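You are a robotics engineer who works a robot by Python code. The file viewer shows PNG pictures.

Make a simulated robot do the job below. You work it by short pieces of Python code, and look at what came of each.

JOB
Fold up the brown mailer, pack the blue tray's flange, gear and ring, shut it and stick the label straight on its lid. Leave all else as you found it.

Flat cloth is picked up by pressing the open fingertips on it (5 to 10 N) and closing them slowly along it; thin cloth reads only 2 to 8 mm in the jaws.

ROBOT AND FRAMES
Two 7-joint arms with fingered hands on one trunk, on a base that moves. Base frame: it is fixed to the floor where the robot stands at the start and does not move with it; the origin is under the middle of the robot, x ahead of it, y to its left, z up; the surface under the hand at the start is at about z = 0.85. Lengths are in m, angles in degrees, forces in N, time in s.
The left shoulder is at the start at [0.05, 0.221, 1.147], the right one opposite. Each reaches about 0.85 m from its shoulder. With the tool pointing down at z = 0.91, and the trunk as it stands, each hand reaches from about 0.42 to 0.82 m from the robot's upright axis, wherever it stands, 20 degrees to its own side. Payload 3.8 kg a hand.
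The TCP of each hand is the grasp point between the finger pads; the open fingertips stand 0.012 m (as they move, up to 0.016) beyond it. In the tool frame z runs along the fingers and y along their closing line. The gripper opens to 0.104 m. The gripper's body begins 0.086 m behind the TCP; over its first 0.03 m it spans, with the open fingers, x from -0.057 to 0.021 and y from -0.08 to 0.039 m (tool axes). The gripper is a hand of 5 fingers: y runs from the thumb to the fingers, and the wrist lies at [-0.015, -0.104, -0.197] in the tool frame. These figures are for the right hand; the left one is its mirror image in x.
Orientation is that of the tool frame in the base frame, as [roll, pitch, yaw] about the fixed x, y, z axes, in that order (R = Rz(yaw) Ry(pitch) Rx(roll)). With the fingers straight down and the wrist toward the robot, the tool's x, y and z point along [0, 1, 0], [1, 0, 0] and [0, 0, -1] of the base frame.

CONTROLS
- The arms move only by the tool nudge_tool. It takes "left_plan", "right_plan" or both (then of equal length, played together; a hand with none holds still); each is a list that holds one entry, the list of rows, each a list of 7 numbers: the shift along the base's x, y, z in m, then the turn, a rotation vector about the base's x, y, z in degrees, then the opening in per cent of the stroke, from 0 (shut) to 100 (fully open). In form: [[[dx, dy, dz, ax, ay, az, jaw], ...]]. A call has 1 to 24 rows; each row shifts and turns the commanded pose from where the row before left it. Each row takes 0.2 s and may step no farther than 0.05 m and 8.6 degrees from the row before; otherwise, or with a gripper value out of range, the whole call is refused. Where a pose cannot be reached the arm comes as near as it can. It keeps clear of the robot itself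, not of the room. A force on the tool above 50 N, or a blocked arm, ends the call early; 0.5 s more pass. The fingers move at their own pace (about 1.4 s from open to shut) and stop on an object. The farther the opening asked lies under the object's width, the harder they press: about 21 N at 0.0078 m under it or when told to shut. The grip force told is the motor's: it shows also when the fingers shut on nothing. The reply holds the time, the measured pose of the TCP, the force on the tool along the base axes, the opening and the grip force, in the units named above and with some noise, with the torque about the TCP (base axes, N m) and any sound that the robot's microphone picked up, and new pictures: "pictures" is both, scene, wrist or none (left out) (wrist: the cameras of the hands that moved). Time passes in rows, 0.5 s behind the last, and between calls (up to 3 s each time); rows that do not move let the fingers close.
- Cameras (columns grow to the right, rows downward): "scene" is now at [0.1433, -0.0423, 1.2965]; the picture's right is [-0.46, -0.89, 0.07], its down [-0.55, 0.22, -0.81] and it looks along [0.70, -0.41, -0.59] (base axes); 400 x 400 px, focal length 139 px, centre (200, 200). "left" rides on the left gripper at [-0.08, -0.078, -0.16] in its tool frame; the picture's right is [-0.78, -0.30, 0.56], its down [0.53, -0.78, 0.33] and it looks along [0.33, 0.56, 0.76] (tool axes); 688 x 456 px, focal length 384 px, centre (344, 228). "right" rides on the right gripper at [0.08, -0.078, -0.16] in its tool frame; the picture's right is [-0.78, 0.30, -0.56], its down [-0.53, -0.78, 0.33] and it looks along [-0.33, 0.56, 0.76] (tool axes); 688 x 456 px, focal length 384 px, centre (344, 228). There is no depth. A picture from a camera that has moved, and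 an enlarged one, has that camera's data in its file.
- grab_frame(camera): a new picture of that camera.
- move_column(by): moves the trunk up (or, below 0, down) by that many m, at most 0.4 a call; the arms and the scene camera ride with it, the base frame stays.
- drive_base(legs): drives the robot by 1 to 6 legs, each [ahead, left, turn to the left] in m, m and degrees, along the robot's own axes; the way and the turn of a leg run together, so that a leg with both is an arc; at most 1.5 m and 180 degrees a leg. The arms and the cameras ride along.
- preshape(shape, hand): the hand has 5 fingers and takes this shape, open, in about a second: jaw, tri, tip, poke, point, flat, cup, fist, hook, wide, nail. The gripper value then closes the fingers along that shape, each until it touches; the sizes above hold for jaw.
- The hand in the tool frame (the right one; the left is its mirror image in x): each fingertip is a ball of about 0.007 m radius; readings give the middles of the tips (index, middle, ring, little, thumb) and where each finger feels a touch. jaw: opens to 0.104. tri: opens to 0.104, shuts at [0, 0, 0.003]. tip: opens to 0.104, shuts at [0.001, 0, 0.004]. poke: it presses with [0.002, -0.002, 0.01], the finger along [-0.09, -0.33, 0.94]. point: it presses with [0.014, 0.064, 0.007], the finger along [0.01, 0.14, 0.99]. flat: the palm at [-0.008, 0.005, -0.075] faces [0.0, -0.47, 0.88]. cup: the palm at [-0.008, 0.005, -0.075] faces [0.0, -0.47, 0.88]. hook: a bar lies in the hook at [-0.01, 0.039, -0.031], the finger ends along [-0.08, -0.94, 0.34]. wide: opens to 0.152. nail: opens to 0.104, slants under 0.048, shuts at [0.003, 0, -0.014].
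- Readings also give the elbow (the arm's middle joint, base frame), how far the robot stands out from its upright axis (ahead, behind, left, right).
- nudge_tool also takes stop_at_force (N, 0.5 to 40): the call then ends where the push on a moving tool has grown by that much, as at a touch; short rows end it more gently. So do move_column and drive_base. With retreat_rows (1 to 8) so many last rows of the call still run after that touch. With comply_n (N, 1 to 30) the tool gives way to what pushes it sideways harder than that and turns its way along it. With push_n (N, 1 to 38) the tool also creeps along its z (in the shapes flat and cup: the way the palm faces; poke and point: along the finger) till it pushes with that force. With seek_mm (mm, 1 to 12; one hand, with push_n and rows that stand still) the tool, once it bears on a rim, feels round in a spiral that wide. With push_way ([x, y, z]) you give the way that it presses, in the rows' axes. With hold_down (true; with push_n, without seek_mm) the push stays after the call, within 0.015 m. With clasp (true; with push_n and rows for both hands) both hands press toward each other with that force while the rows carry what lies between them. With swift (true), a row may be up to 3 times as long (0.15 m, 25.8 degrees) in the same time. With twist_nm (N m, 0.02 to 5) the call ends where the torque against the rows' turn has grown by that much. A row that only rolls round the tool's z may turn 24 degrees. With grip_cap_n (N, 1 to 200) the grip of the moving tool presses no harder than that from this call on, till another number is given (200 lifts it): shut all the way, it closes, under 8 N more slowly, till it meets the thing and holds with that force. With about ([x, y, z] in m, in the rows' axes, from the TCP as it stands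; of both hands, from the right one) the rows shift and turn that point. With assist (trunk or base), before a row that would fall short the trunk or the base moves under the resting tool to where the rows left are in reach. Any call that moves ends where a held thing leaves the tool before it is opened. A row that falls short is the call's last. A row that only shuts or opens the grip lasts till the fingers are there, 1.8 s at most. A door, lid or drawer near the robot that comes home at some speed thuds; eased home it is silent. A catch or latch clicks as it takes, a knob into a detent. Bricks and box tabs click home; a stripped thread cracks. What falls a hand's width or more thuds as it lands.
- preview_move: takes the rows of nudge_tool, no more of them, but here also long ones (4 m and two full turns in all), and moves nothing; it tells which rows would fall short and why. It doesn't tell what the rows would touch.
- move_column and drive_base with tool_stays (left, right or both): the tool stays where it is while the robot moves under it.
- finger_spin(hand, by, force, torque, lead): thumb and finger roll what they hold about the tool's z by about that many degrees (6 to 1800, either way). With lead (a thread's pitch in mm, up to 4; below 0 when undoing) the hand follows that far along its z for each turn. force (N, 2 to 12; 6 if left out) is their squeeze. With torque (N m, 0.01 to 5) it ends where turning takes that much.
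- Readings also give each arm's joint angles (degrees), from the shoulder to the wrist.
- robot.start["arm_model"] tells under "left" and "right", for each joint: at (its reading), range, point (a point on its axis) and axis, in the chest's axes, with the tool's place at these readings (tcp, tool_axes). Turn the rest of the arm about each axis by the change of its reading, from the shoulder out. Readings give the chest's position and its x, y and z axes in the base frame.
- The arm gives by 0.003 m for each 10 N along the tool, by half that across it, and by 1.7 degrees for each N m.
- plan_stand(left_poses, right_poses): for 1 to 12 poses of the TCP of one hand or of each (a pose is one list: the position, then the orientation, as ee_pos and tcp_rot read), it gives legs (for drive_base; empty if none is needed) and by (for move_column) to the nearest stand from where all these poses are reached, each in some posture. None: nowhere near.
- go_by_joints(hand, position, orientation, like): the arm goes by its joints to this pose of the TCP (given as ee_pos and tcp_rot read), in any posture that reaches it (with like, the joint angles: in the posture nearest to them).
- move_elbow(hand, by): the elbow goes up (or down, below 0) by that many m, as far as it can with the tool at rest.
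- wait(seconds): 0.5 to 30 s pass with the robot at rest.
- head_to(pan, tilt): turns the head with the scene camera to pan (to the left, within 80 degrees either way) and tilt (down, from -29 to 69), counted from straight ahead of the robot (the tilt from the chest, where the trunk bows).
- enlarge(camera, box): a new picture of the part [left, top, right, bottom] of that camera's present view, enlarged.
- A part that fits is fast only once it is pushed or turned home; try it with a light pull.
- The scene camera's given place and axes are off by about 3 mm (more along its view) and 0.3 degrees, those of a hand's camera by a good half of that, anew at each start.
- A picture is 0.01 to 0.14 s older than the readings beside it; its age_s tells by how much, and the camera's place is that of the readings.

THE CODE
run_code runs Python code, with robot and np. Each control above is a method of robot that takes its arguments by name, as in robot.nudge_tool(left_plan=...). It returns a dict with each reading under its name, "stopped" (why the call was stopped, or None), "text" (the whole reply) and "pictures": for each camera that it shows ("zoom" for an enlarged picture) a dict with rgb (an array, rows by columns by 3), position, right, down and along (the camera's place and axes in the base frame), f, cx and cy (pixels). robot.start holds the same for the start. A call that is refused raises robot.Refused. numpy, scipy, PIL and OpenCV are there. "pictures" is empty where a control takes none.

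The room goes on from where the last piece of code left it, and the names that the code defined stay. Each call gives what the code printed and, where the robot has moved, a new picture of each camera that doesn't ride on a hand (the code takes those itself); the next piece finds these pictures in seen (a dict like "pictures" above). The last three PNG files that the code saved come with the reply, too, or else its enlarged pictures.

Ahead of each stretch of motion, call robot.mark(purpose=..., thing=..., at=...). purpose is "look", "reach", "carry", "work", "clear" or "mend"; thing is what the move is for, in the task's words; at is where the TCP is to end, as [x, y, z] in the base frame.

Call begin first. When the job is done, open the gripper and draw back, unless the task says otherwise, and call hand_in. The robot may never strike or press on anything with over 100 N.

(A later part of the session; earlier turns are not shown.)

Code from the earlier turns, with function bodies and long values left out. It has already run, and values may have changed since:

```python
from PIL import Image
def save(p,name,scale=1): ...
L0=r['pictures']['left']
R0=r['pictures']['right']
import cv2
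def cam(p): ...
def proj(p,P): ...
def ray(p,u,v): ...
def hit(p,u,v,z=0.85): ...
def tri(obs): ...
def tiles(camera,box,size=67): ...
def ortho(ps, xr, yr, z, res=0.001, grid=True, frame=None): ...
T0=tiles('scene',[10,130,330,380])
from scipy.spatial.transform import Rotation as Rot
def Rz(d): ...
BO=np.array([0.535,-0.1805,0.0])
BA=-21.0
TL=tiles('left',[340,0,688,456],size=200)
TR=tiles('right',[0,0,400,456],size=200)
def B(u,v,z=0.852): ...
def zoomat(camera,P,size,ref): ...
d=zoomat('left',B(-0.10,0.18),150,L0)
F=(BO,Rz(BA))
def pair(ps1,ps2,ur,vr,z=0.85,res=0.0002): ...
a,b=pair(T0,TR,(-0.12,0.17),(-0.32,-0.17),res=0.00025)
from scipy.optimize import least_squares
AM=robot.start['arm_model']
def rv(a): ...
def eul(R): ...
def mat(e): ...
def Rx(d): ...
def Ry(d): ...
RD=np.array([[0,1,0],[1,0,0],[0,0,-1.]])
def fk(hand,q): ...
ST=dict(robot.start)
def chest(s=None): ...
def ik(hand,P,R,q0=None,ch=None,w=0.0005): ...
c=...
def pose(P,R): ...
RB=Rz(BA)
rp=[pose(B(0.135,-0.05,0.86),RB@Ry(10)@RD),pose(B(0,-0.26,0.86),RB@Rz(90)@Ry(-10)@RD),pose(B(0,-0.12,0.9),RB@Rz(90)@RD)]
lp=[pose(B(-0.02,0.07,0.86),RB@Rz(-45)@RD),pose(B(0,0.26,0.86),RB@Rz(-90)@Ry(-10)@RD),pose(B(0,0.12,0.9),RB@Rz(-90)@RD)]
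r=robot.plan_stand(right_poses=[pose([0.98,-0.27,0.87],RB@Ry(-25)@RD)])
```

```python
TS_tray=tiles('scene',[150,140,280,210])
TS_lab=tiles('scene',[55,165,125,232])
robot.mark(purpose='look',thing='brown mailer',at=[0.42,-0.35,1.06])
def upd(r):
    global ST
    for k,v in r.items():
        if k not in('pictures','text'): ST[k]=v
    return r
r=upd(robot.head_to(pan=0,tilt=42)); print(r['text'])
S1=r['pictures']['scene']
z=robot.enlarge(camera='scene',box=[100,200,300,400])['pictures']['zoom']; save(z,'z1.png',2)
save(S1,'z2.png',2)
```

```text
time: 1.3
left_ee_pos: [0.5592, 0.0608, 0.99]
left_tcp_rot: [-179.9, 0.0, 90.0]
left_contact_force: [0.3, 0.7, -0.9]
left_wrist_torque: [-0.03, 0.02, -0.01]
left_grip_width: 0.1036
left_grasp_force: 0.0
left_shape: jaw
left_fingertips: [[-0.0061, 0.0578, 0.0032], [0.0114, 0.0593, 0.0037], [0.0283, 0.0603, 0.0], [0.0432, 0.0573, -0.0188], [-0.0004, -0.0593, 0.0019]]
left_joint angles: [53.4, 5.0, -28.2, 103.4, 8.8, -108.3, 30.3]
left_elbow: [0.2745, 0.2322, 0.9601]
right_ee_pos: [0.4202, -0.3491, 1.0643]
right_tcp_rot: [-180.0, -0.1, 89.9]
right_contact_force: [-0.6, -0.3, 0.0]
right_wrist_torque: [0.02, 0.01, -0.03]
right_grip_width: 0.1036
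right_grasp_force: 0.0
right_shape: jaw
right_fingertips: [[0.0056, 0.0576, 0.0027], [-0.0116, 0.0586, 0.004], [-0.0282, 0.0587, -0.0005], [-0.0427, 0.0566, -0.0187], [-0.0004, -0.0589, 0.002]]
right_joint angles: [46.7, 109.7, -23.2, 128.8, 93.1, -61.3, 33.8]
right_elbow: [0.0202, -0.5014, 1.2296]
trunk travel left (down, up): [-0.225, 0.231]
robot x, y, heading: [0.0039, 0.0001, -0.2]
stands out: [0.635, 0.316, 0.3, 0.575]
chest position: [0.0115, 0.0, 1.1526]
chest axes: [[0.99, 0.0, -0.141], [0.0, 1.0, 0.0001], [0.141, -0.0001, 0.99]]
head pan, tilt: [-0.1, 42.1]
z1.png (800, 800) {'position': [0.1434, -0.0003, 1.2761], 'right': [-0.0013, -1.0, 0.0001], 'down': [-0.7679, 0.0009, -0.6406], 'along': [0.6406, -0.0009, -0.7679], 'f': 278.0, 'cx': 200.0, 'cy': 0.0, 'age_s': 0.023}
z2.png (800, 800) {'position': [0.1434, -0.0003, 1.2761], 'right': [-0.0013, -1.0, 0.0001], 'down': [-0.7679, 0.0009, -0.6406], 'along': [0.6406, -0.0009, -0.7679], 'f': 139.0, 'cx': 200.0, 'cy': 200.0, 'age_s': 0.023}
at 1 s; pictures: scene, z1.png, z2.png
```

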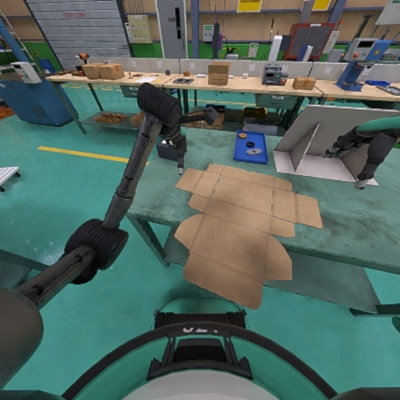

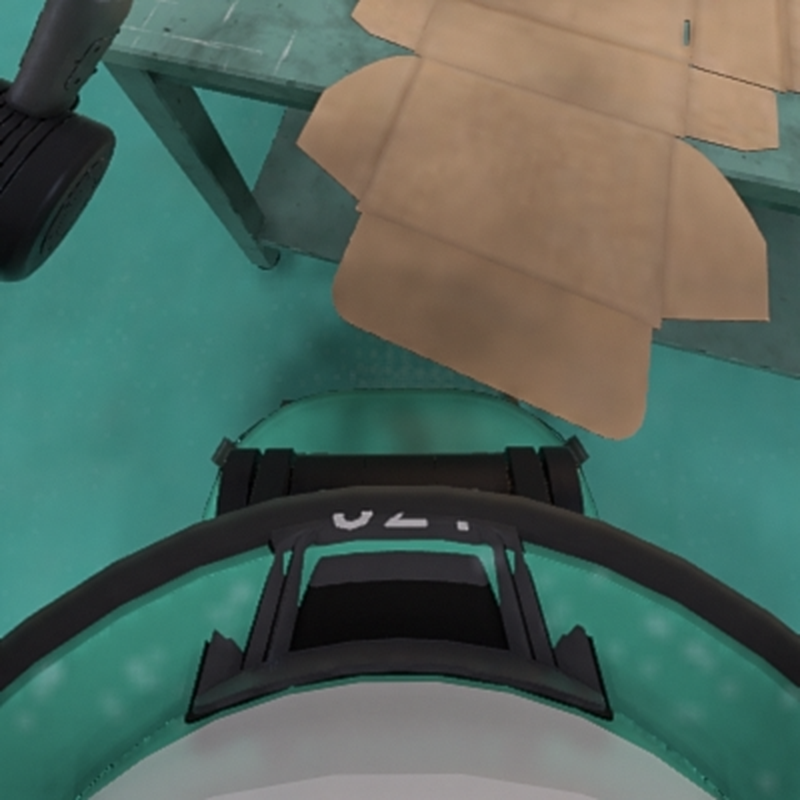

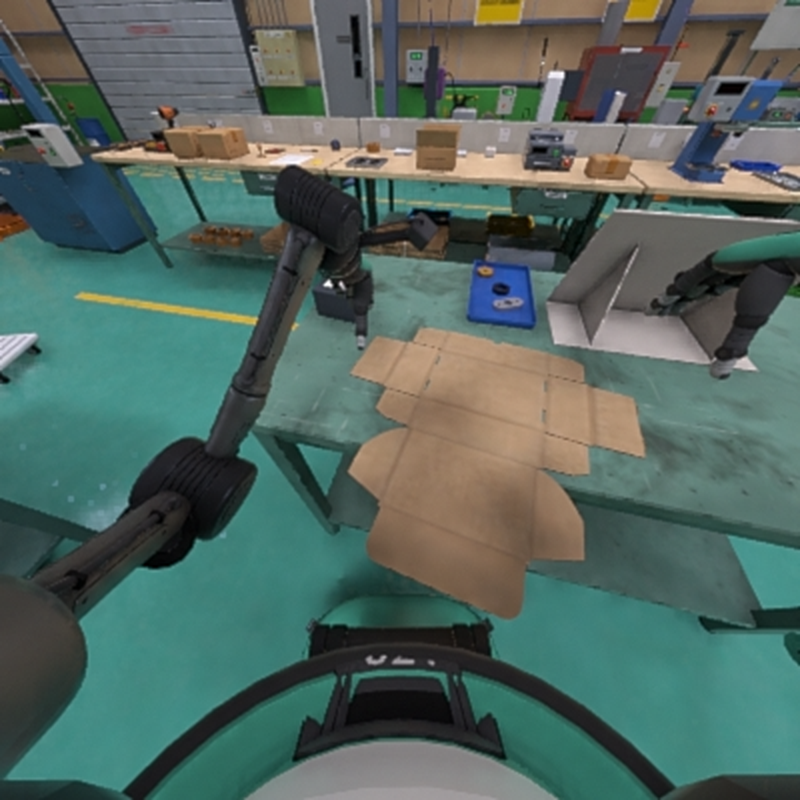

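```python
c0,C0=chest()
def vchest(x,y,hd,dz=0,pitch=8.1,dx=0):
    return np.array([x,y,0])+Rz(hd)@np.array([0.0076+dx,0,1.1526+dz]), Rz(hd)@Ry(pitch)
rng=np.random.default_rng(0)
def ikbest(hand,P,R,ch,q0=None,n=6):
    res=[]
    rg=np.array(AM[hand]['range'])
    for i in range(n):
        qq=(np.array(ST[hand+'_joint angles']) if q0 is None else np.array(q0)) if i==0 else rng.uniform(rg[:,0],rg[:,1])*0.6+0.4*np.array([50,50,0,90,0,-60,0])
        q,e,a,pts=ik(hand,P,R,qq,ch,w=0.0002); res.append((e*1000+a,q,e,a,pts))
        if e<0.001 and a<0.5: break
    res.sort(key=lambda t:t[0]); return res[0][1:]
ch=vchest(0.02,-0.01,-21)
def test(hand,P,R,ch,tag=''):
    q,e,a,pts=ikbest(hand,P,R,ch); print(tag,hand,'err %.1fmm %.1fdeg'%(e*1000,a),q.round(0),'elbow',pts[3].round(2),'wrist',pts[5].round(2))
for t in (0,10,20,30):
    test('right',B(0.135,-0.05,0.86),RB@Ry(t)@RD,ch,'front tilt%d'%t)
for t in (0,10,20,-20):
    test('right',B(0.0,-0.26,0.86),RB@Rz(90)@Ry(t)@RD,ch,'side tilt%d'%t)
    test('right',B(0.0,-0.12,0.9),RB@Rz(90)@Ry(t)@RD,ch,'sidetop tilt%d'%t)
for yw in (0,-30,-60,-90):
    test('left',B(-0.02,0.07,0.86),RB@Rz(yw)@RD,ch,'hold yaw%d'%yw)
# how the lid hangs
T1=tiles('scene',[165,160,330,315])
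o=ortho(T1,(-0.42,0.2),(-0.32,0.32),0.852,res=0.0005,frame=F); Image.fromarray(o).save('o.png')
```

```text
front tilt0 right err 0.0mm 0.0deg [ 76.  11. -68.  62.  35. -68.  49.] elbow [ 0.23 -0.36  1.05] wrist [ 0.54 -0.25  1.06]
front tilt10 right err 0.0mm 0.0deg [ 81.   5. -68.  46.  47. -71.  40.] elbow [ 0.25 -0.33  1.07] wrist [ 0.57 -0.26  1.07]
front tilt20 right err 3.2mm 1.0deg [ 86. -16.  -6.  11.  -2. -72.  18.] elbow [ 0.28 -0.25  1.12] wrist [ 0.6  -0.28  1.08]
front tilt30 right err 19.7mm 6.2deg [ 87. -13. -30.  11.  24. -76.  19.] elbow [ 0.28 -0.26  1.12] wrist [ 0.6  -0.29  1.08]
side tilt0 right err 0.0mm 0.0deg [ 61.  44. -45.  74.  96. -86. -72.] elbow [ 0.09 -0.48  1.03] wrist [ 0.42 -0.53  1.06]
sidetop tilt0 right err 0.0mm 0.0deg [ 68.  33. -52.  80.  91. -82. -54.] elbow [ 0.15 -0.45  1.03] wrist [ 0.47 -0.4   1.1 ]
side tilt10 right err 0.0mm 0.0deg [ 65.  44. -51.  77.  89. -87. -66.] elbow [ 0.1  -0.48  1.04] wrist [ 0.43 -0.49  1.07]
sidetop tilt10 right err 0.0mm 0.0deg [ 73.  31. -57.  80.  85. -86. -49.] elbow [ 0.17 -0.44  1.05] wrist [ 0.48 -0.36  1.11]
side tilt20 right err 0.0mm 0.0deg [ 69.  42. -57.  79.  82. -89. -60.] elbow [ 0.12 -0.48  1.05] wrist [ 0.44 -0.46  1.08]
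sidetop tilt20 right err 0.0mm 0.0deg [ 77.  27. -63.  78.  80. -90. -45.] elbow [ 0.19 -0.43  1.06] wrist [ 0.5  -0.33  1.12]
side tilt-20 right err 0.0mm 0.0deg [ 53.  41. -33.  64. 108. -89. -84.] elbow [ 0.09 -0.47  1.  ] wrist [ 0.4  -0.58  1.01]
sidetop tilt-20 right err 0.0mm 0.0deg [ 57.  35. -40.  78. 104. -77. -66.] elbow [ 0.12 -0.45  1.  ] wrist [ 0.45 -0.45  1.05]
hold yaw0 left err 0.0mm 0.0deg [ 32.  15. -29. 112.   6. -93.  32.] elbow [0.3  0.19 0.9 ] wrist [ 0.45 -0.06  1.06]
hold yaw-30 left err 0.0mm 0.0deg [ 32.  18. -22. 110.  29. -86.   2.] elbow [0.3  0.21 0.9 ] wrist [ 0.49 -0.02  1.06]
hold yaw-60 left err 0.0mm 0.0deg [ 36.  15. -16. 100.  46. -91. -32.] elbow [0.31 0.19 0.91] wrist [ 0.54 -0.    1.06]
hold yaw-90 left err 0.0mm 0.0deg [  44.   10.  -14.   85.   56. -104.  -62.] elbow [0.34 0.15 0.93] wrist [ 0.59 -0.02  1.06]
at 1 s; pictures: o.png
```

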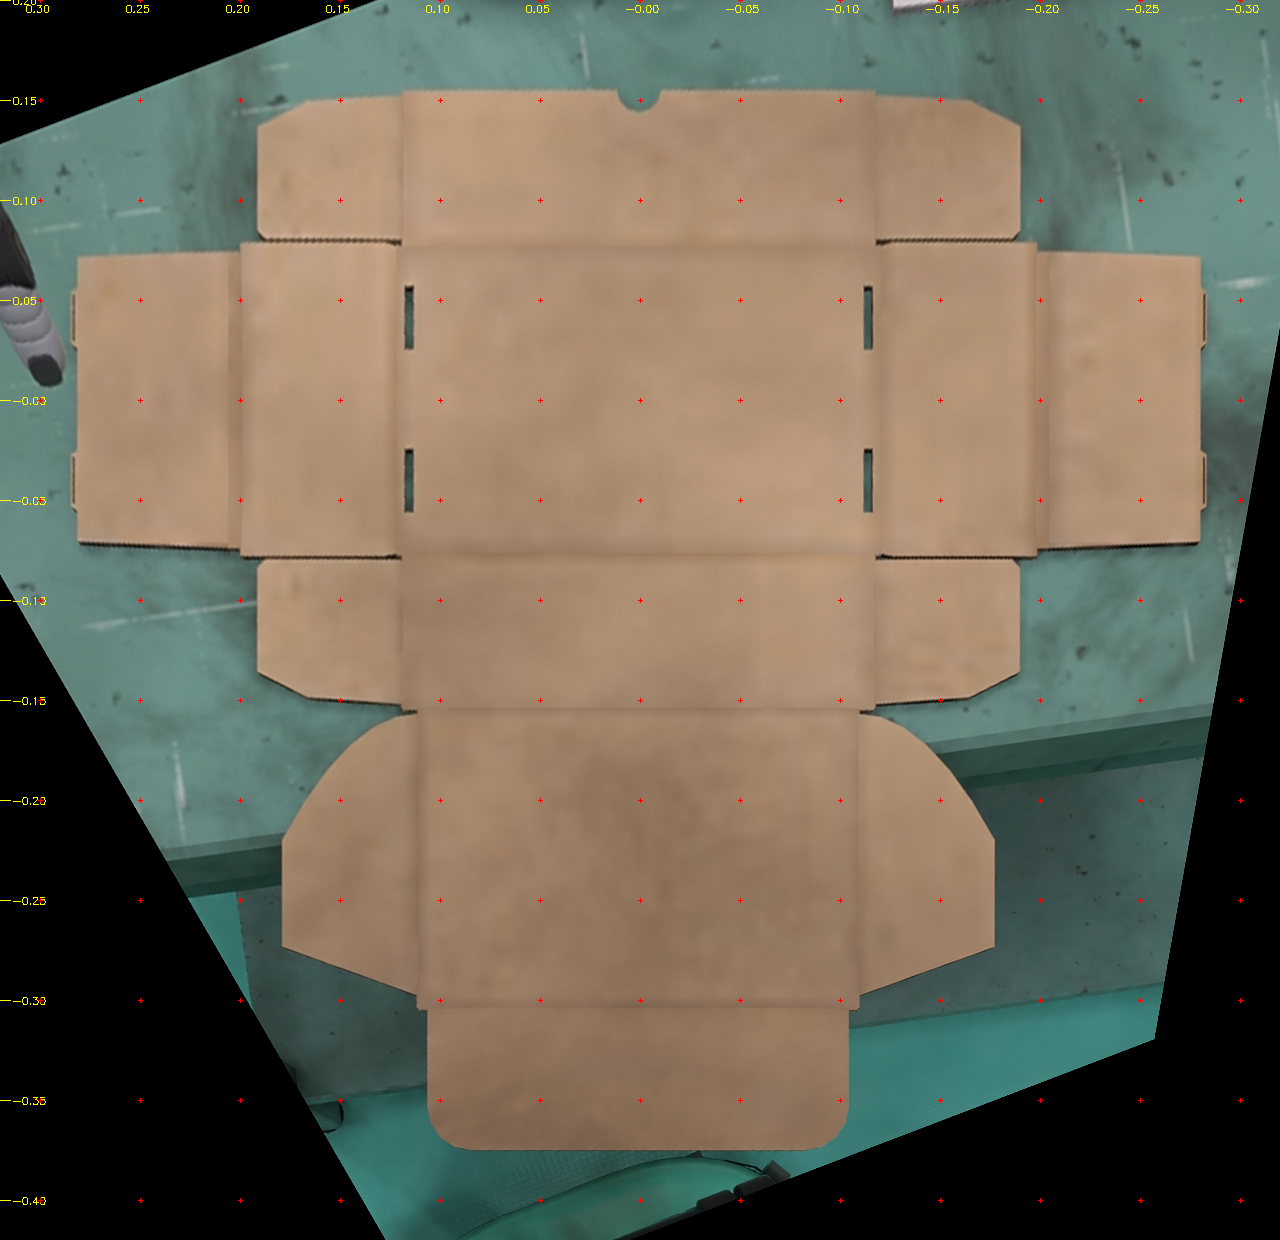

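```python
def show(r,hands=('left','right')):
    upd(r)
    print('t',r.get('time'),'stopped:',r.get('stopped'))
    known=('time','left_','right_','trunk travel','robot x','stands out','chest','head pan')
    for l in r['text'].split('\n'):
        if not l.startswith(known): print('  >>',l)
    for h in hands:
        if h+'_ee_pos' not in r: continue
        P=np.array(r[h+'_ee_pos']); R=mat(r[h+'_tcp_rot']); 
        print(h,'box',toB(P).round(4),'F(box)',(Rz(BA).T@np.array(r[h+'_contact_force'])).round(1),'w',r[h+'_grip_width'],'g',r[h+'_grasp_force'],r[h+'_shape'],'q',r[h+'_joint angles'],'elb',toB(np.array(r[h+'_elbow'])).round(2))
        for k in r:
            if k.startswith(h) and k[len(h)+1:] not in('ee_pos','tcp_rot','contact_force','wrist_torque','grip_width','grasp_force','shape','fingertips','joint angles','elbow'): print('   ',k,r[k])
        if h+'_fingertips' in r:
            tp=np.array(r[h+'_fingertips']); print('    idx',toB(P+R@tp[0]).round(4),'thumb',toB(P+R@tp[4]).round(4))
ZT=0.85
def toB(P): return Rz(BA).T@(np.asarray(P,float)-BO)-np.array([0,0,ZT])
def frB(p): return BO+Rz(BA)@np.asarray(p,float)+np.array([0,0,ZT])
robot.mark(purpose='reach',thing='brown mailer',at=[0.56,-0.13,0.99])
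r=robot.drive_base(legs=[[0.015,0.01,-20.8]]); show(r); print(r['robot x, y, heading'],r['chest position'])
r=robot.preshape(shape='nail',hand='right'); show(r,['right']); print(r['right_fingertips'])
R1=robot.grab_frame(camera='right')['pictures']['right']; save(R1,'R.png',1.5)
```

```text
t 3.0 stopped: None
left box [0.0071 0.0486 0.1393] F(box) [ 0.3 -1.   0.1] w 0.1036 g 0.1 jaw q [53.4, 5.0, -28.3, 103.3, 8.8, -108.2, 30.3] elb [-0.27  0.22  0.11]
    idx [0.0649 0.0424 0.136 ] thumb [-0.0522  0.0483  0.1375]
right box [-0.1314 -0.361   0.2148] F(box) [ 0.8 -0.4 -0.8] w 0.1036 g 0.0 jaw q [46.7, 109.7, -23.1, 128.8, 93.1, -61.3, 33.8] elb [-0.53 -0.51  0.38]
    idx [-0.0738 -0.3556  0.212 ] thumb [-0.1903 -0.3611  0.2129]
[0.0174, 0.0052, -21.1] [0.0275, 0.0042, 1.1523]
t 3.9 stopped: None
right box [-0.131  -0.3613  0.2145] F(box) [ 0.5  0.1 -0.7] w 0.0976 g 0.0 nail q [46.6, 109.7, -23.1, 128.8, 93.0, -61.4, 33.8] elb [-0.53 -0.51  0.38]
    idx [-0.0732 -0.3614  0.2117] thumb [-0.1899 -0.3614  0.2126]
[[0.0001, 0.0578, 0.0027], [-0.009, -0.0027, -0.0451], [-0.0247, -0.0085, -0.0513], [-0.0368, -0.0092, -0.0556], [-0.0004, -0.0589, 0.002]]
R.png (1032, 684) {'position': [0.2407, -0.3689, 1.2237], 'right': [-0.004, -0.83, 0.5577], 'down': [-0.9174, -0.219, -0.3325], 'along': [0.3981, -0.5129, -0.7606], 'f': 383.9, 'cx': 344.0, 'cy': 228.0, 'age_s': 0.026}
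at 4 s; pictures: scene, R.png
```

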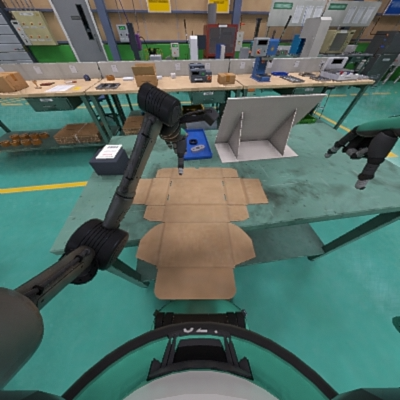

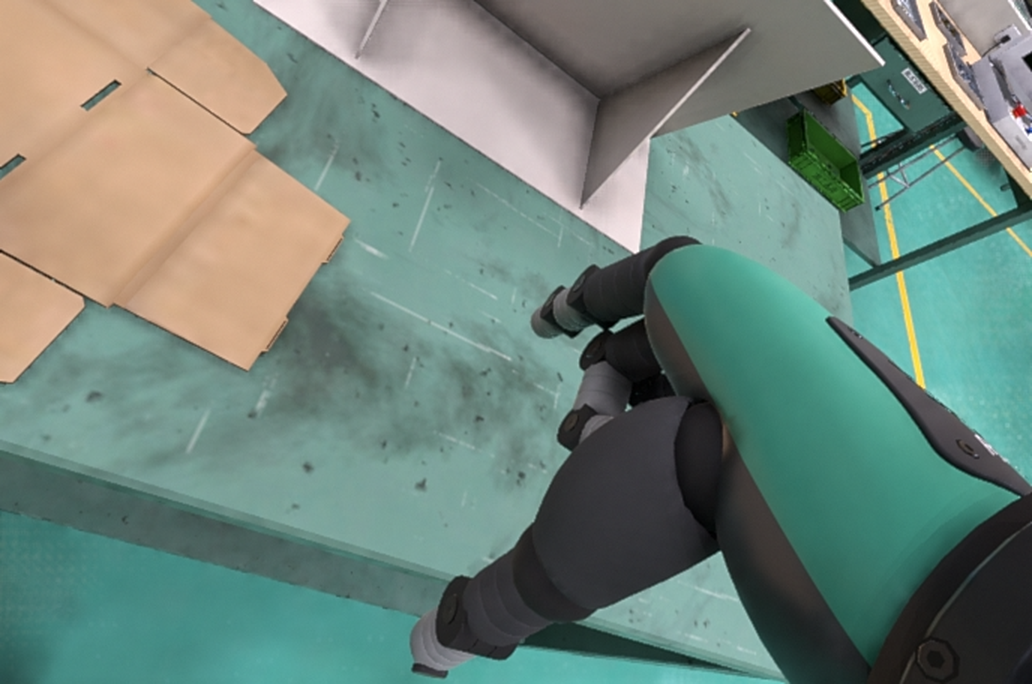

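```python
from scipy.spatial.transform import Slerp
CMD={}
def sync(h):
    CMD[h]=[np.array(ST[h+'_ee_pos'],float),mat(ST[h+'_tcp_rot']),CMD.get(h,[0,0,100])[2]]
for h in('left','right'): sync(h)
def RT(yaw=0,tilt=0,roll=0):
    # box-frame tool orientation: yaw about z; tilt>0 tips the fingers' side down (tool z toward -y side); roll about the closing line
    return Rz(BA)@Rz(yaw)@Ry(tilt)@Rx(roll)@RD
def seg_n(a,b,dp=0.04,da=8.0):
    return max(1,int(np.ceil(max(np.linalg.norm(b[0]-a[0])/dp,np.degrees(Rot.from_matrix(b[1]@a[1].T).magnitude())/da)-1e-9)))
def interp(a,b,n):
    d=Rot.from_matrix(b[1]@a[1].T).as_rotvec()
    return [[a[0]+(b[0]-a[0])*k/n, rv(d*k/n)@a[1], b[2]] for k in range(1,n+1)]
def expand(h,wps,dp=0.04,da=8.0):
    cur=CMD[h]; out=[]
    for w in wps:
        b=[frB(w[0]) if w[0] is not None else cur[0], w[1] if w[1] is not None else cur[1], w[2] if w[2] is not None else cur[2]]
        n=seg_n(cur,b,dp,da)
        if len(w)>3: n=max(n,w[3])
        out+=interp(cur,b,n); cur=b
    return out
def torows(h,ps):
    cur=CMD[h]; rows=[]
    for b in ps:
        rows.append([float(x) for x in np.r_[b[0]-cur[0],np.degrees(Rot.from_matrix(b[1]@cur[1].T).as_rotvec()),b[2]]]); cur=b
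    return rows
def go(left=None,right=None,dp=0.04,da=8.0,preview=False,quiet=False,**kw):
    P={}
    if left is not None: P['left']=expand('left',left,dp,da)
    if right is not None: P['right']=expand('right',right,dp,da)
    n=max(len(v) for v in P.values())
    for h in P: P[h]+= [P[h][-1]]*(n-len(P[h]))
    if preview:
        args={}
        for h in P:
            ps=P[h]
            if n>24: ps=[ps[i] for i in np.unique(np.linspace(0,n-1,24).round().astype(int))]
            args[h+'_plan']=[torows(h,ps)]
        r=robot.preview_move(**args); print(n,'rows; preview:',r['text']); return r
    nch=int(np.ceil(n/24)); m=int(np.ceil(n/nch))
    for i in range(0,n,m):
        args={h+'_plan':[torows(h,P[h][i:i+m])] for h in P}
        r=robot.nudge_tool(**args,**kw); upd(r)
        for h in P: CMD[h]=list(P[h][min(i+m,n)-1])
        if r['stopped']:
            for h in P: sync(h)
            break
    if any(k in kw for k in('push_n','comply_n')):
        for h in P: sync(h)
    if not quiet:
        show(r,list(P))
        for h in P: print('   ',h,'cmd-meas mm',(Rz(BA).T@(CMD[h][0]-np.array(r[h+'_ee_pos']))*1000).round(1),'deg',round(np.degrees(Rot.from_matrix(CMD[h][1]@mat(r[h+'_tcp_rot']).T).magnitude()),1))
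    return r
def mark(purpose,thing,p): robot.mark(purpose=purpose,thing=thing,at=[round(float(x),3) for x in frB(p)])
def ike(hand,P,R,ez,q0=None,ch=None):
    c,C=ch or chest(); Pc=C.T@(P-c); Rc=C.T@R
    rg=np.array(AM[hand]['range']); q0=np.clip(np.array(ST[hand+'_joint angles'] if q0 is None else q0,float),rg[:,0]+3.1,rg[:,1]-3.1)
    def f(q):
        p,r,pts=fk(hand,q)
        return np.r_[(p-Pc)*30,Rot.from_matrix(r@Rc.T).as_rotvec()*6,((C@pts[3]+c)[2]-ez)*1.0]
    s=least_squares(f,q0,bounds=(rg[:,0]+3,rg[:,1]-3),x_scale=30)
    p,r,pts=fk(hand,s.x)
    return s.x,np.linalg.norm(p-Pc),np.degrees(np.linalg.norm(Rot.from_matrix(r@Rc.T).as_rotvec())),pts@C.T+c
for ez in (1.02,1.06,1.1,1.14):
    q,e,a,pts=ike('left',frB([-0.046,0.078,0.04]),RT(-50),ez); print(q.round(0),round(e,4),round(a,1),toB(pts[3]).round(2))
T2=tiles('scene',[125,160,280,305])
F=(BO,Rz(BA))
o=ortho(T2,(-0.42,0.2),(-0.32,0.32),0.852,res=0.0005,frame=F); Image.fromarray(o).save('o.png')
```

```text
[ 58.  46. -53. 110.  65. -67.   2.] 0.0 0.0 [-0.32  0.4   0.17]
[ 70.  51. -67. 110.  70. -59.   6.] 0.0 0.0 [-0.31  0.42  0.21]
[ 84.  53. -83. 110.  75. -52.   9.] 0.0 0.0 [-0.31  0.43  0.25]
[ 98.  53. -99. 110.  80. -44.  11.] 0.0 0.0 [-0.3   0.43  0.29]
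at 7 s; pictures: o.png
```

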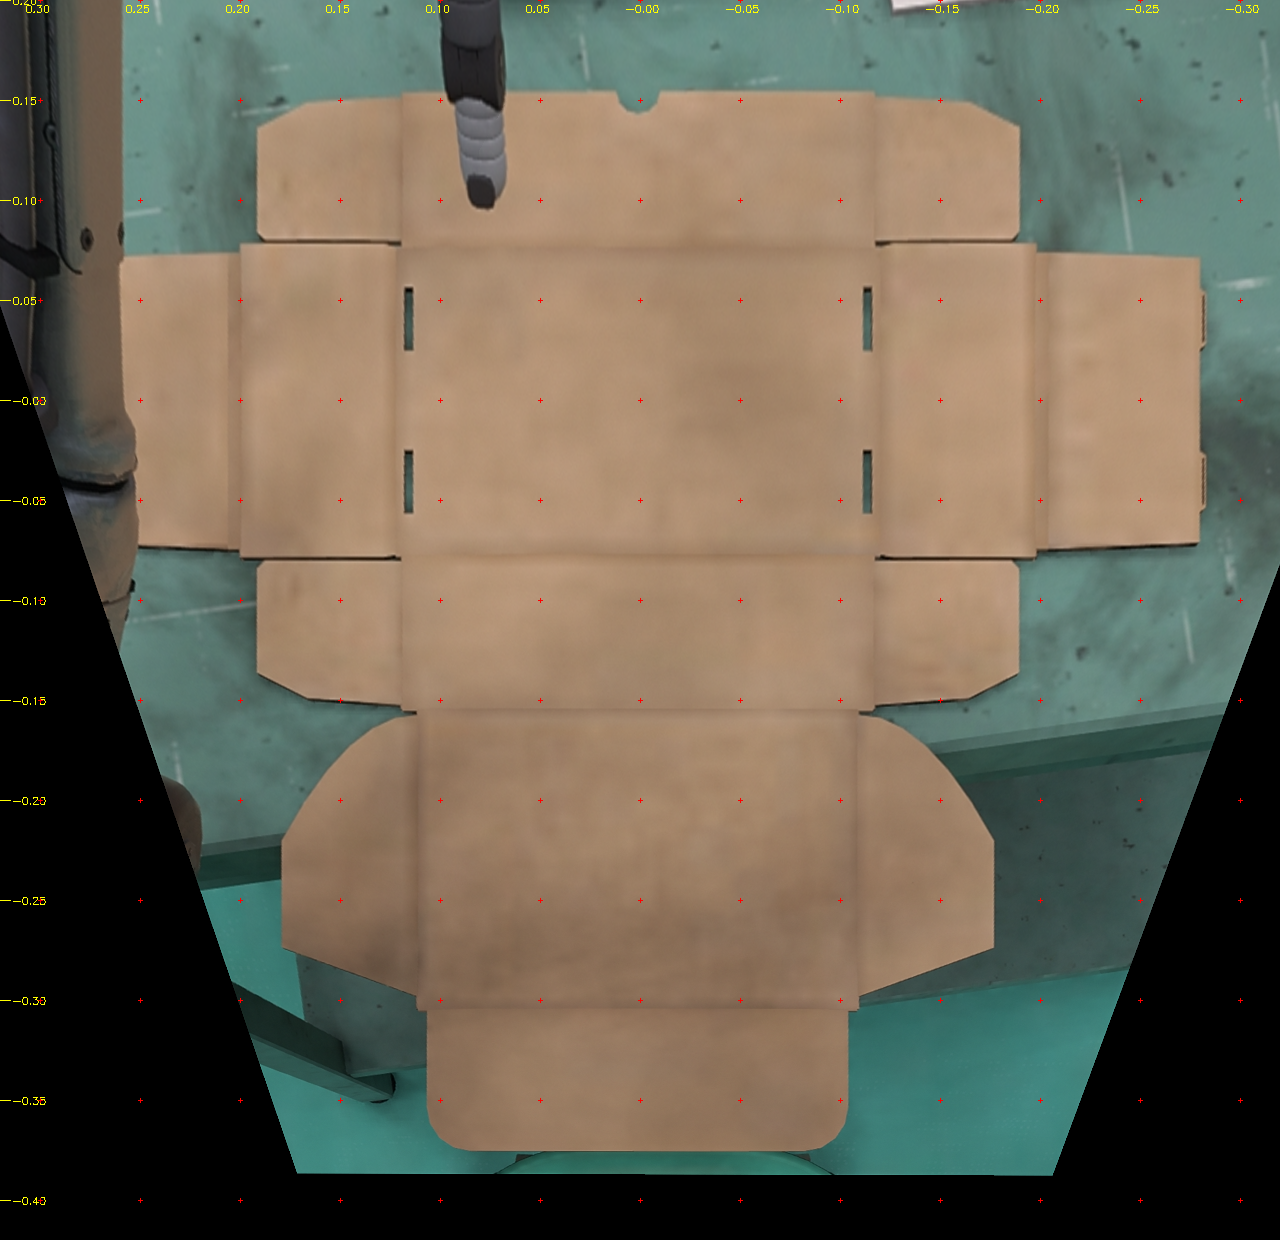

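```python
mark('reach','brown mailer',[-0.046,0.078,0.012])
r=robot.preshape(shape='nail',hand='left'); upd(r)
P=frB([-0.046,0.078,0.045]); q,e,a,pts=ike('left',P,RT(-50),1.07)
r=robot.go_by_joints(hand='left',position=P.tolist(),orientation=eul(RT(-50)).tolist(),like=q.tolist()); show(r,['left'])
CMD['left']=[P,RT(-50),100]
sync('right')
mark('reach','brown mailer',[0.138,-0.05,0.035])
wr=[([0.06,-0.13,0.12],RT(0,6),44),([0.138,-0.05,0.04],RT(0,8),44)]
go(right=wr,preview=True)
r=go(left=[([-0.046,0.078,0.045],None,100,1),([-0.046,0.078,0.022],None,52,6)],right=wr,pictures='wrist')
print(r['right_fingertips'],r['left_fingertips'])
save(r['pictures']['right'],'R.png',1.5); save(r['pictures']['left'],'L.png',1.5)
R2=r['pictures']['right']; L2=r['pictures']['left']
```

```text
t 10.2 stopped: None
left box [-0.0453  0.0777  0.0437] F(box) [ 0.1  0.1 -0.9] w 0.0978 g 0.1 nail q [71.2, 51.2, -67.8, 110.5, 70.6, -59.4, 6.4] elb [-0.31  0.42  0.22]
    idx [-0.0072  0.033   0.0419] thumb [-0.0838  0.1231  0.0412]
12 rows; preview: every row is in reach
right fingertips at the last pose, as now bent (base frame): [[0.698, -0.297, 0.88], [0.644, -0.286, 0.938], [0.637, -0.3, 0.946], [0.632, -0.31, 0.952], [0.589, -0.255, 0.897]]
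t 13.9 stopped: None
  >> right hand out of reach, approached as far as the arm can: row 9 (row 9: joint 1, 2 at its end (1 is at the shoulder); short by 0.021 m and 0.0 degrees)
  >> left joints allow a turn about the tool's z of: [170.0, -160.0]
  >> right joints allow a turn about the tool's z of: [0.0, -50.0]
left box [-0.046   0.0775  0.0222] F(box) [-0.9 -0.4  0.1] w 0.0538 g 0.1 nail q [68.9, 51.0, -68.2, 109.9, 68.6, -57.5, 6.1] elb [-0.32  0.42  0.2 ]
    left joints allow a turn about the tool's z of [170.0, -160.0]
    idx [-0.0244  0.0508  0.032 ] thumb [-0.0683  0.1042  0.0328]
right box [ 0.067  -0.123   0.1119] F(box) [ 0.4 -0.3  0. ] w 0.0441 g 0.0 nail q [-65.5, 146.6, 71.8, 86.5, 78.2, -63.4, 58.0] elb [-0.25 -0.37  0.36]
    right hand out of reach, approached as far as the arm can row 9 (row 9: joint 1, 2 at its end (1 is at the shoulder); short by 0.021 m and 0.0 degrees)
    right joints allow a turn about the tool's z of [0.0, -50.0]
    idx [ 0.0984 -0.1219  0.1215] thumb [ 0.0381 -0.1219  0.1285]
    left cmd-meas mm [ 0.   0.5 -0.2] deg 0.4
    right cmd-meas mm [ 71.   73.  -71.9] deg 1.9
[[0.0012, 0.0301, -0.0129], [-0.0092, -0.0042, -0.0469], [-0.0252, -0.007, -0.0554], [-0.0354, -0.0092, -0.0619], [0.0011, -0.0305, -0.0134]] [[-0.0007, 0.0343, -0.0097], [0.0086, -0.004, -0.0468], [0.0255, -0.0067, -0.0551], [0.0359, -0.0081, -0.0618], [0.0004, -0.0348, -0.0107]]
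R.png (1032, 684) {'position': [0.5249, -0.2228, 1.1298], 'right': [0.0502, -0.853, 0.5194], 'down': [-0.9461, -0.2073, -0.2489], 'along': [0.3201, -0.4789, -0.8175], 'f': 383.9, 'cx': 344.0, 'cy': 228.0, 'age_s': 0.045}
L.png (1032, 684) {'position': [0.4195, -0.0431, 1.032], 'right': [-0.8284, 0.0225, -0.5596], 'down': [0.249, 0.9098, -0.332], 'along': [0.5017, -0.4144, -0.7593], 'f': 383.9, 'cx': 344.0, 'cy': 228.0, 'age_s': 0.02}
at 14 s; pictures: scene, R.png, L.png
```

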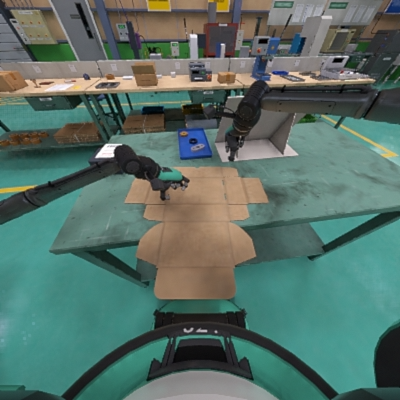

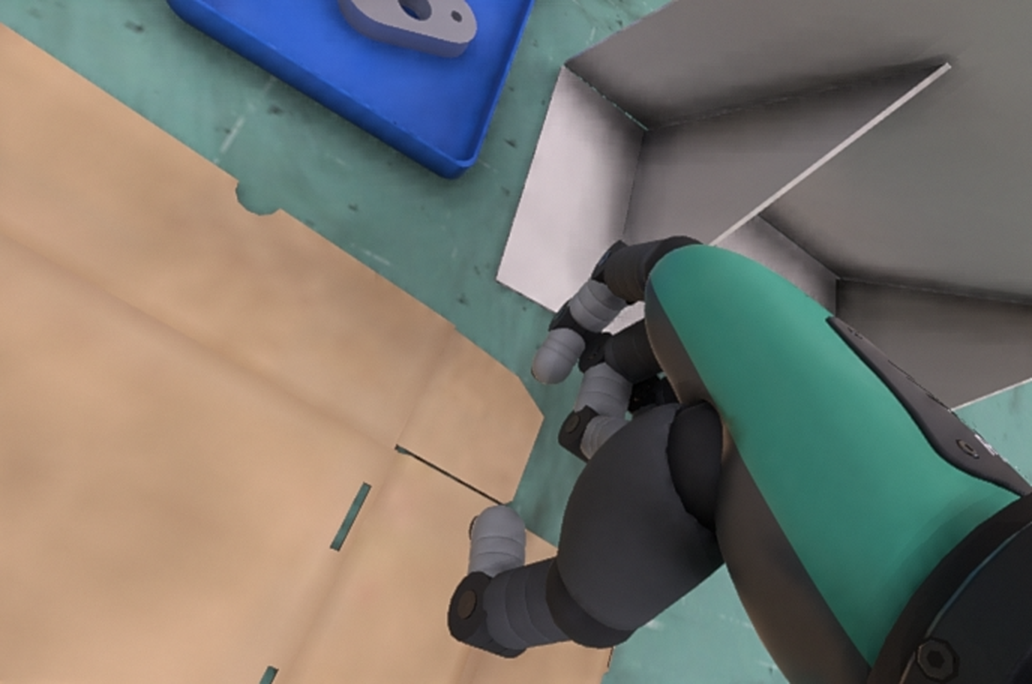

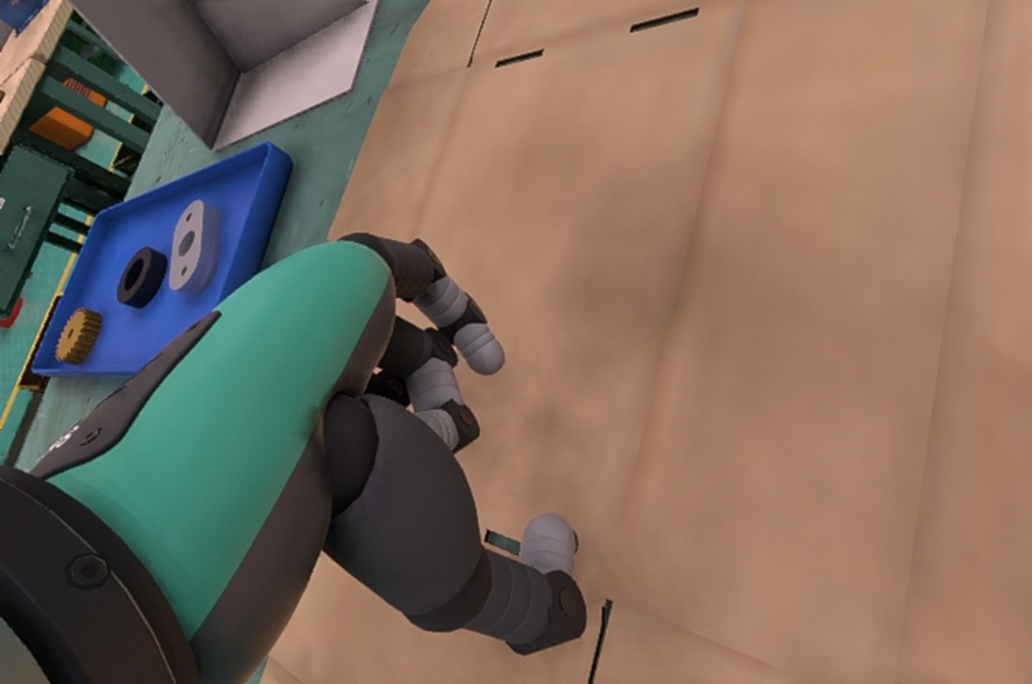

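```python
X,e=tri([(S1,307,105.5),(R0,752/1.5,3/1.5)]); print('easel top left',toB(X).round(3),e)
X,e=tri([(S1,318.5,123),(R0,762/1.5,154/1.5),(R2,948/1.5,66/1.5)]); print('gusset top',toB(X).round(3),e)
print('easel base corner',toB(hit(R2,498/1.5,280/1.5)).round(3), toB(hit(R2,566/1.5,66/1.5)).round(3),toB(hit(R1,638/1.5,250/1.5)).round(3))
print('tray corner',toB(hit(R2,455/1.5,178/1.5)).round(3))
sync('right')
def jpath(h,q0,q1,n=10):
    c,C=chest()
    for s in np.linspace(0,1,n+1):
        p,r,pts=fk(h,np.array(q0)*(1-s)+np.array(q1)*s); print(round(s,1),'tcp',toB(C@p+c).round(2),'wrist',toB(C@pts[5]+c).round(2),'elbow',toB(C@pts[3]+c).round(2))
P=frB([0.135,-0.05,0.04])
for ez in(1.05,1.08,1.11):
    q,e,a,pts=ike('right',P,RT(0,5),ez,q0=[80,20,-68,60,40,-70,45]); print(q.round(0),round(e,4),round(a,1),toB(pts[3]).round(2))
jpath('right',ST['right_joint angles'],q)
a=zoomat('right',frB([0.07,-0.122,0.125]),200,R2)
b=robot.enlarge(camera='scene',box=[210,115,270,175])['pictures']['zoom']; 
c=robot.enlarge(camera='scene',box=[145,155,205,215])['pictures']['zoom']; 
Image.fromarray(np.hstack([b['rgb'],c['rgb']]).astype('uint8')).resize((1600,800),Image.LANCZOS).save('o.png'); save(a,'z1.png',1.5)
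```

```text
easel top left [ 0.245 -0.123  0.262] [0.00037671313604110995, 0.00037671313604113505]
gusset top [ 0.279 -0.202  0.204] [0.004344679371178698, 0.0024722922881973263, 0.0020277602366122324]
easel base corner [ 0.195 -0.13   0.   ] [ 0.387 -0.105  0.   ] [ 0.263 -0.545  0.   ]
tray corner [ 0.237 -0.077  0.   ]
[ 76.   8. -56.  56.  34. -76.  39.] 0.0 0.0 [-0.22 -0.25  0.2 ]
[ 83.  11. -71.  56.  47. -71.  44.] 0.0 0.0 [-0.22 -0.26  0.23]
[ 91.  13. -86.  56.  59. -66.  49.] 0.0 0.0 [-0.21 -0.27  0.26]
0.0 tcp [ 0.07 -0.12  0.11] wrist [-0.02 -0.14  0.32] elbow [-0.25 -0.37  0.36]
0.1 tcp [ 0.1  -0.34  0.18] wrist [-0.01 -0.29  0.37] elbow [-0.31 -0.43  0.4 ]
0.2 tcp [ 0.05 -0.52  0.21] wrist [-0.05 -0.45  0.4 ] elbow [-0.37 -0.48  0.4 ]
0.3 tcp [-0.03 -0.65  0.19] wrist [-0.11 -0.57  0.38] elbow [-0.43 -0.51  0.37]
0.4 tcp [-0.09 -0.7   0.1 ] wrist [-0.16 -0.64  0.3 ] elbow [-0.47 -0.52  0.31]
0.5 tcp [-0.1  -0.67 -0.01] wrist [-0.16 -0.64  0.21] elbow [-0.47 -0.52  0.24]
0.6 tcp [-0.06 -0.57 -0.09] wrist [-0.12 -0.59  0.12] elbow [-0.43 -0.49  0.19]
0.7 tcp [ 0.   -0.43 -0.12] wrist [-0.05 -0.48  0.09] elbow [-0.37 -0.45  0.15]
0.8 tcp [ 0.07 -0.28 -0.1 ] wrist [ 0.02 -0.34  0.11] elbow [-0.3  -0.4   0.16]
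0.9 tcp [ 0.11 -0.15 -0.04] wrist [ 0.05 -0.2   0.17] elbow [-0.24 -0.34  0.2 ]
1.0 tcp [ 0.14 -0.05  0.04] wrist [ 0.05 -0.06  0.25] elbow [-0.21 -0.27  0.26]
z1.png (1032, 684) {'position': [0.5249, -0.2228, 1.1298], 'right': [0.0502, -0.853, 0.5194], 'down': [-0.9461, -0.2073, -0.2489], 'along': [0.3201, -0.4789, -0.8175], 'f': 1320.6, 'cx': 319.9, 'cy': 25.0, 'age_s': 0.045}
at 14 s; pictures: o.png, z1.png
```

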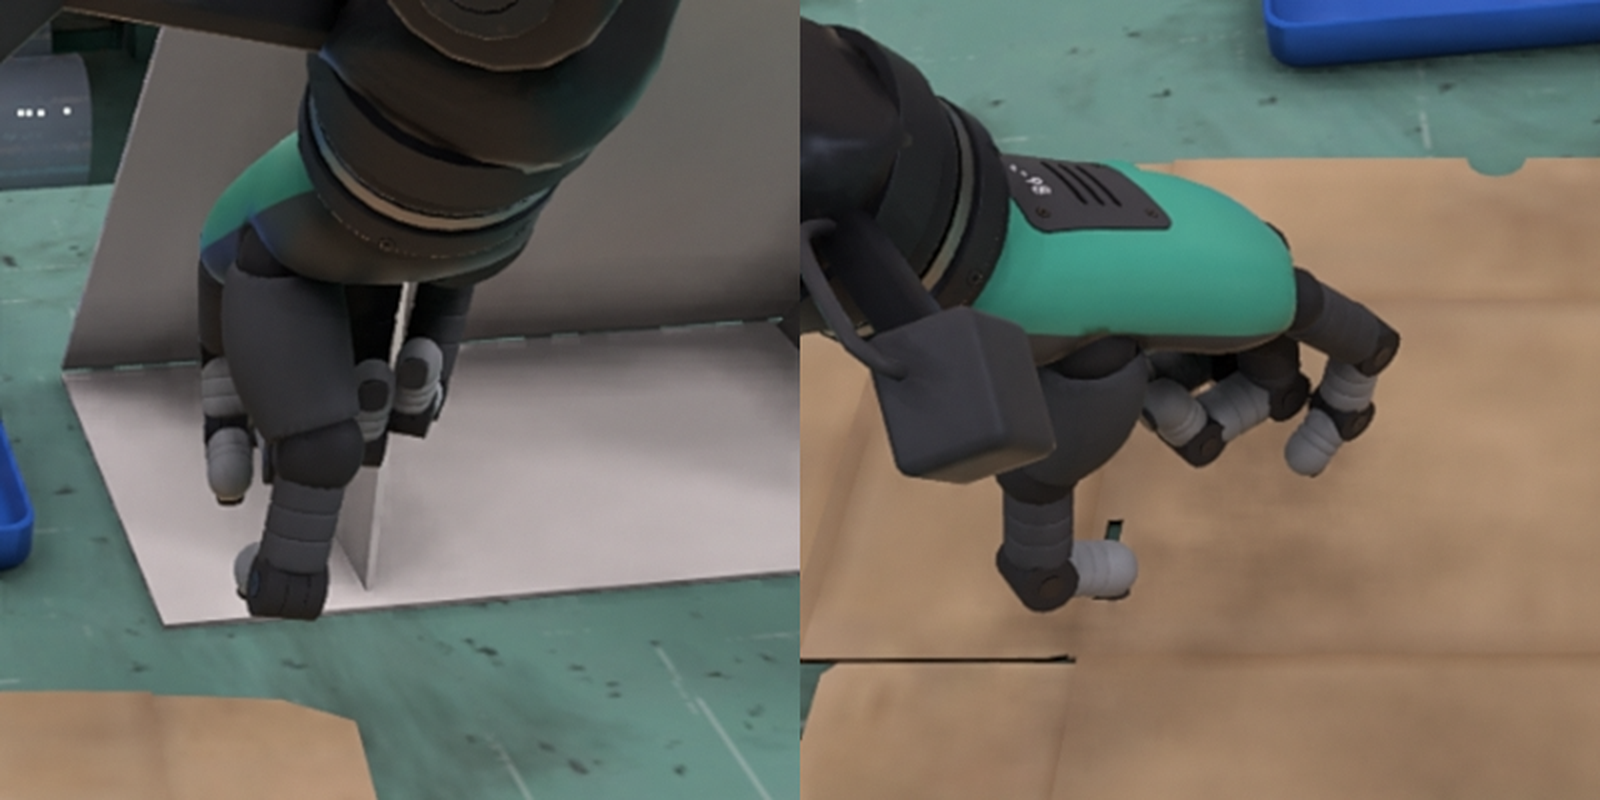

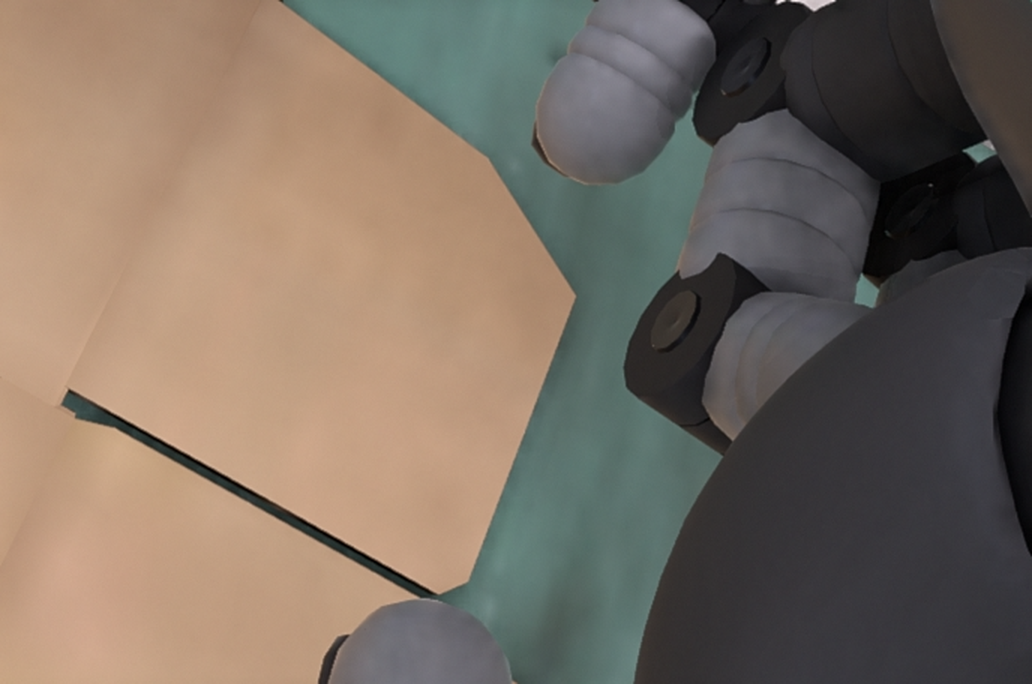

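```python
mark('mend','brown mailer',[0.13,-0.05,0.075])
P=frB([0.13,-0.05,0.075])
q,e,a,pts=ike('right',P,RT(0,5),1.08,q0=[80,20,-68,60,40,-70,45]); print(q.round(0),e,a)
try:
    r=robot.go_by_joints(hand='right',position=P.tolist(),orientation=eul(RT(0,5)).tolist(),like=q.tolist()); show(r); sync('right')
except robot.Refused as ex: print('refused',ex)
```

```text
[ 83.  11. -64.  59.  43. -77.  42.] 7.528648723214136e-15 1.574024753978336e-12
t 19.1 stopped: None
left box [-0.0442  0.0772  0.0232] F(box) [0.1 0.6 0.3] w 0.0538 g 0.1 nail q [69.6, 50.9, -69.3, 109.7, 68.7, -56.9, 6.3] elb [-0.31  0.42  0.21]
    idx [-0.0226  0.0506  0.033 ] thumb [-0.0664  0.104   0.0338]
right box [ 0.1299 -0.049   0.0749] F(box) [-0.1  0.8 -0.6] w 0.0441 g 0.0 nail q [81.4, 10.3, -61.3, 59.1, 41.2, -77.8, 41.5] elb [-0.22 -0.26  0.23]
    idx [ 0.161  -0.0479  0.0851] thumb [ 0.1007 -0.0479  0.091 ]
at 19 s; pictures: scene
```

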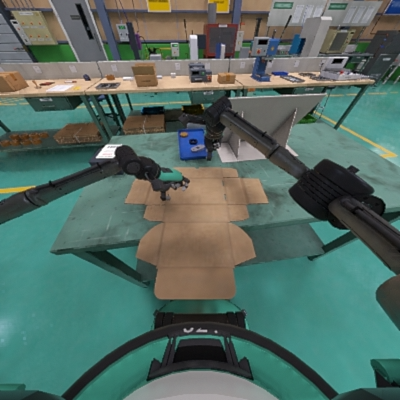

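```python
_go=go
def go(left=None,right=None,**kw):
    r=_go(left=left,right=right,**kw)
    if not kw.get('preview') and 'out of reach' in r['text']:
        for h,w in(('left',left),('right',right)):
            if w is not None and (h+' hand out of reach') in r['text']: sync(h)
    return r
sync('left')
mark('reach','brown mailer',[-0.046,0.078,0.0])
r=go(left=[([-0.046,0.078,0.008],RT(-50),52),([-0.046,0.078,-0.006],RT(-50),52,7)],stop_at_force=5)
mark('reach','brown mailer',[0.133,-0.05,0.0])
r=go(right=[([0.133,-0.05,0.015],RT(0,5),44)])
R3=robot.grab_frame(camera='right')['pictures']['right']
a=zoomat('right',frB([0.16,-0.05,0.01]),150,R3); save(a,'z1.png',1.5)
def draw(p,pts,col=(255,0,0),closed=False,im=None,scale=1):
    im=np.ascontiguousarray(np.asarray(p['rgb']).astype('uint8')) if im is None else im
    uv=proj(p,np.array([frB(x) for x in pts]))*scale-0.5
    cv2.polylines(im,[np.round(uv*16).astype(np.int32)],closed,col,1,cv2.LINE_AA,4); return im
o=ortho([R3],(0.05,0.22),(-0.15,0.1),0.852,res=0.0003,frame=F,grid=0.02); Image.fromarray(o).save('o.png')
```

```text
t 21.4 stopped: stopped in row 7 (left hand): the force on the tool changed by as much as was asked; the commanded pose now lies on the row's line, as far along as the tool got
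  >> left joints allow a turn about the tool's z of: [170.0, -160.0]
  >> stopped in row 7 (left hand): the force on the tool changed by as much as was asked; the commanded pose now lies on the row's line, as far along as the tool got
left box [-0.0469  0.0799  0.0016] F(box) [-1.3 -0.2  2.3] w 0.0543 g 0.0 nail q [67.5, 50.7, -70.1, 108.5, 67.9, -54.9, 4.9] elb [-0.32  0.41  0.2 ]
    left_touch [[-0.0034, 0.032, -0.001], None, None, None, None]
    left joints allow a turn about the tool's z of [170.0, -160.0]
    idx [-0.025   0.0539  0.0099] thumb [-0.0688  0.1069  0.0124]
    left cmd-meas mm [0. 0. 0.] deg 0.0
t 22.3 stopped: None
  >> right joints allow a turn about the tool's z of: [40.0, -50.0]
right box [ 0.1342 -0.0523  0.0144] F(box) [ 0.6 -0.3 -0.3] w 0.0441 g 0.1 nail q [76.5, 9.4, -62.4, 55.4, 38.5, -71.2, 41.4] elb [-0.22 -0.26  0.2 ]
    right joints allow a turn about the tool's z of [40.0, -50.0]
    idx [ 0.1654 -0.0511  0.0246] thumb [ 0.105  -0.0512  0.0304]
    right cmd-meas mm [-1.2  2.3  0.6] deg 0.2
z1.png (1032, 684) {'position': [0.61, -0.18, 1.0309], 'right': [0.0428, -0.8484, 0.5276], 'down': [-0.9407, -0.2121, -0.2648], 'along': [0.3365, -0.485, -0.8071], 'f': 1760.8, 'cx': 339.4, 'cy': 111.0, 'age_s': 0.034}
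at 22 s; pictures: scene, z1.png, o.png
```

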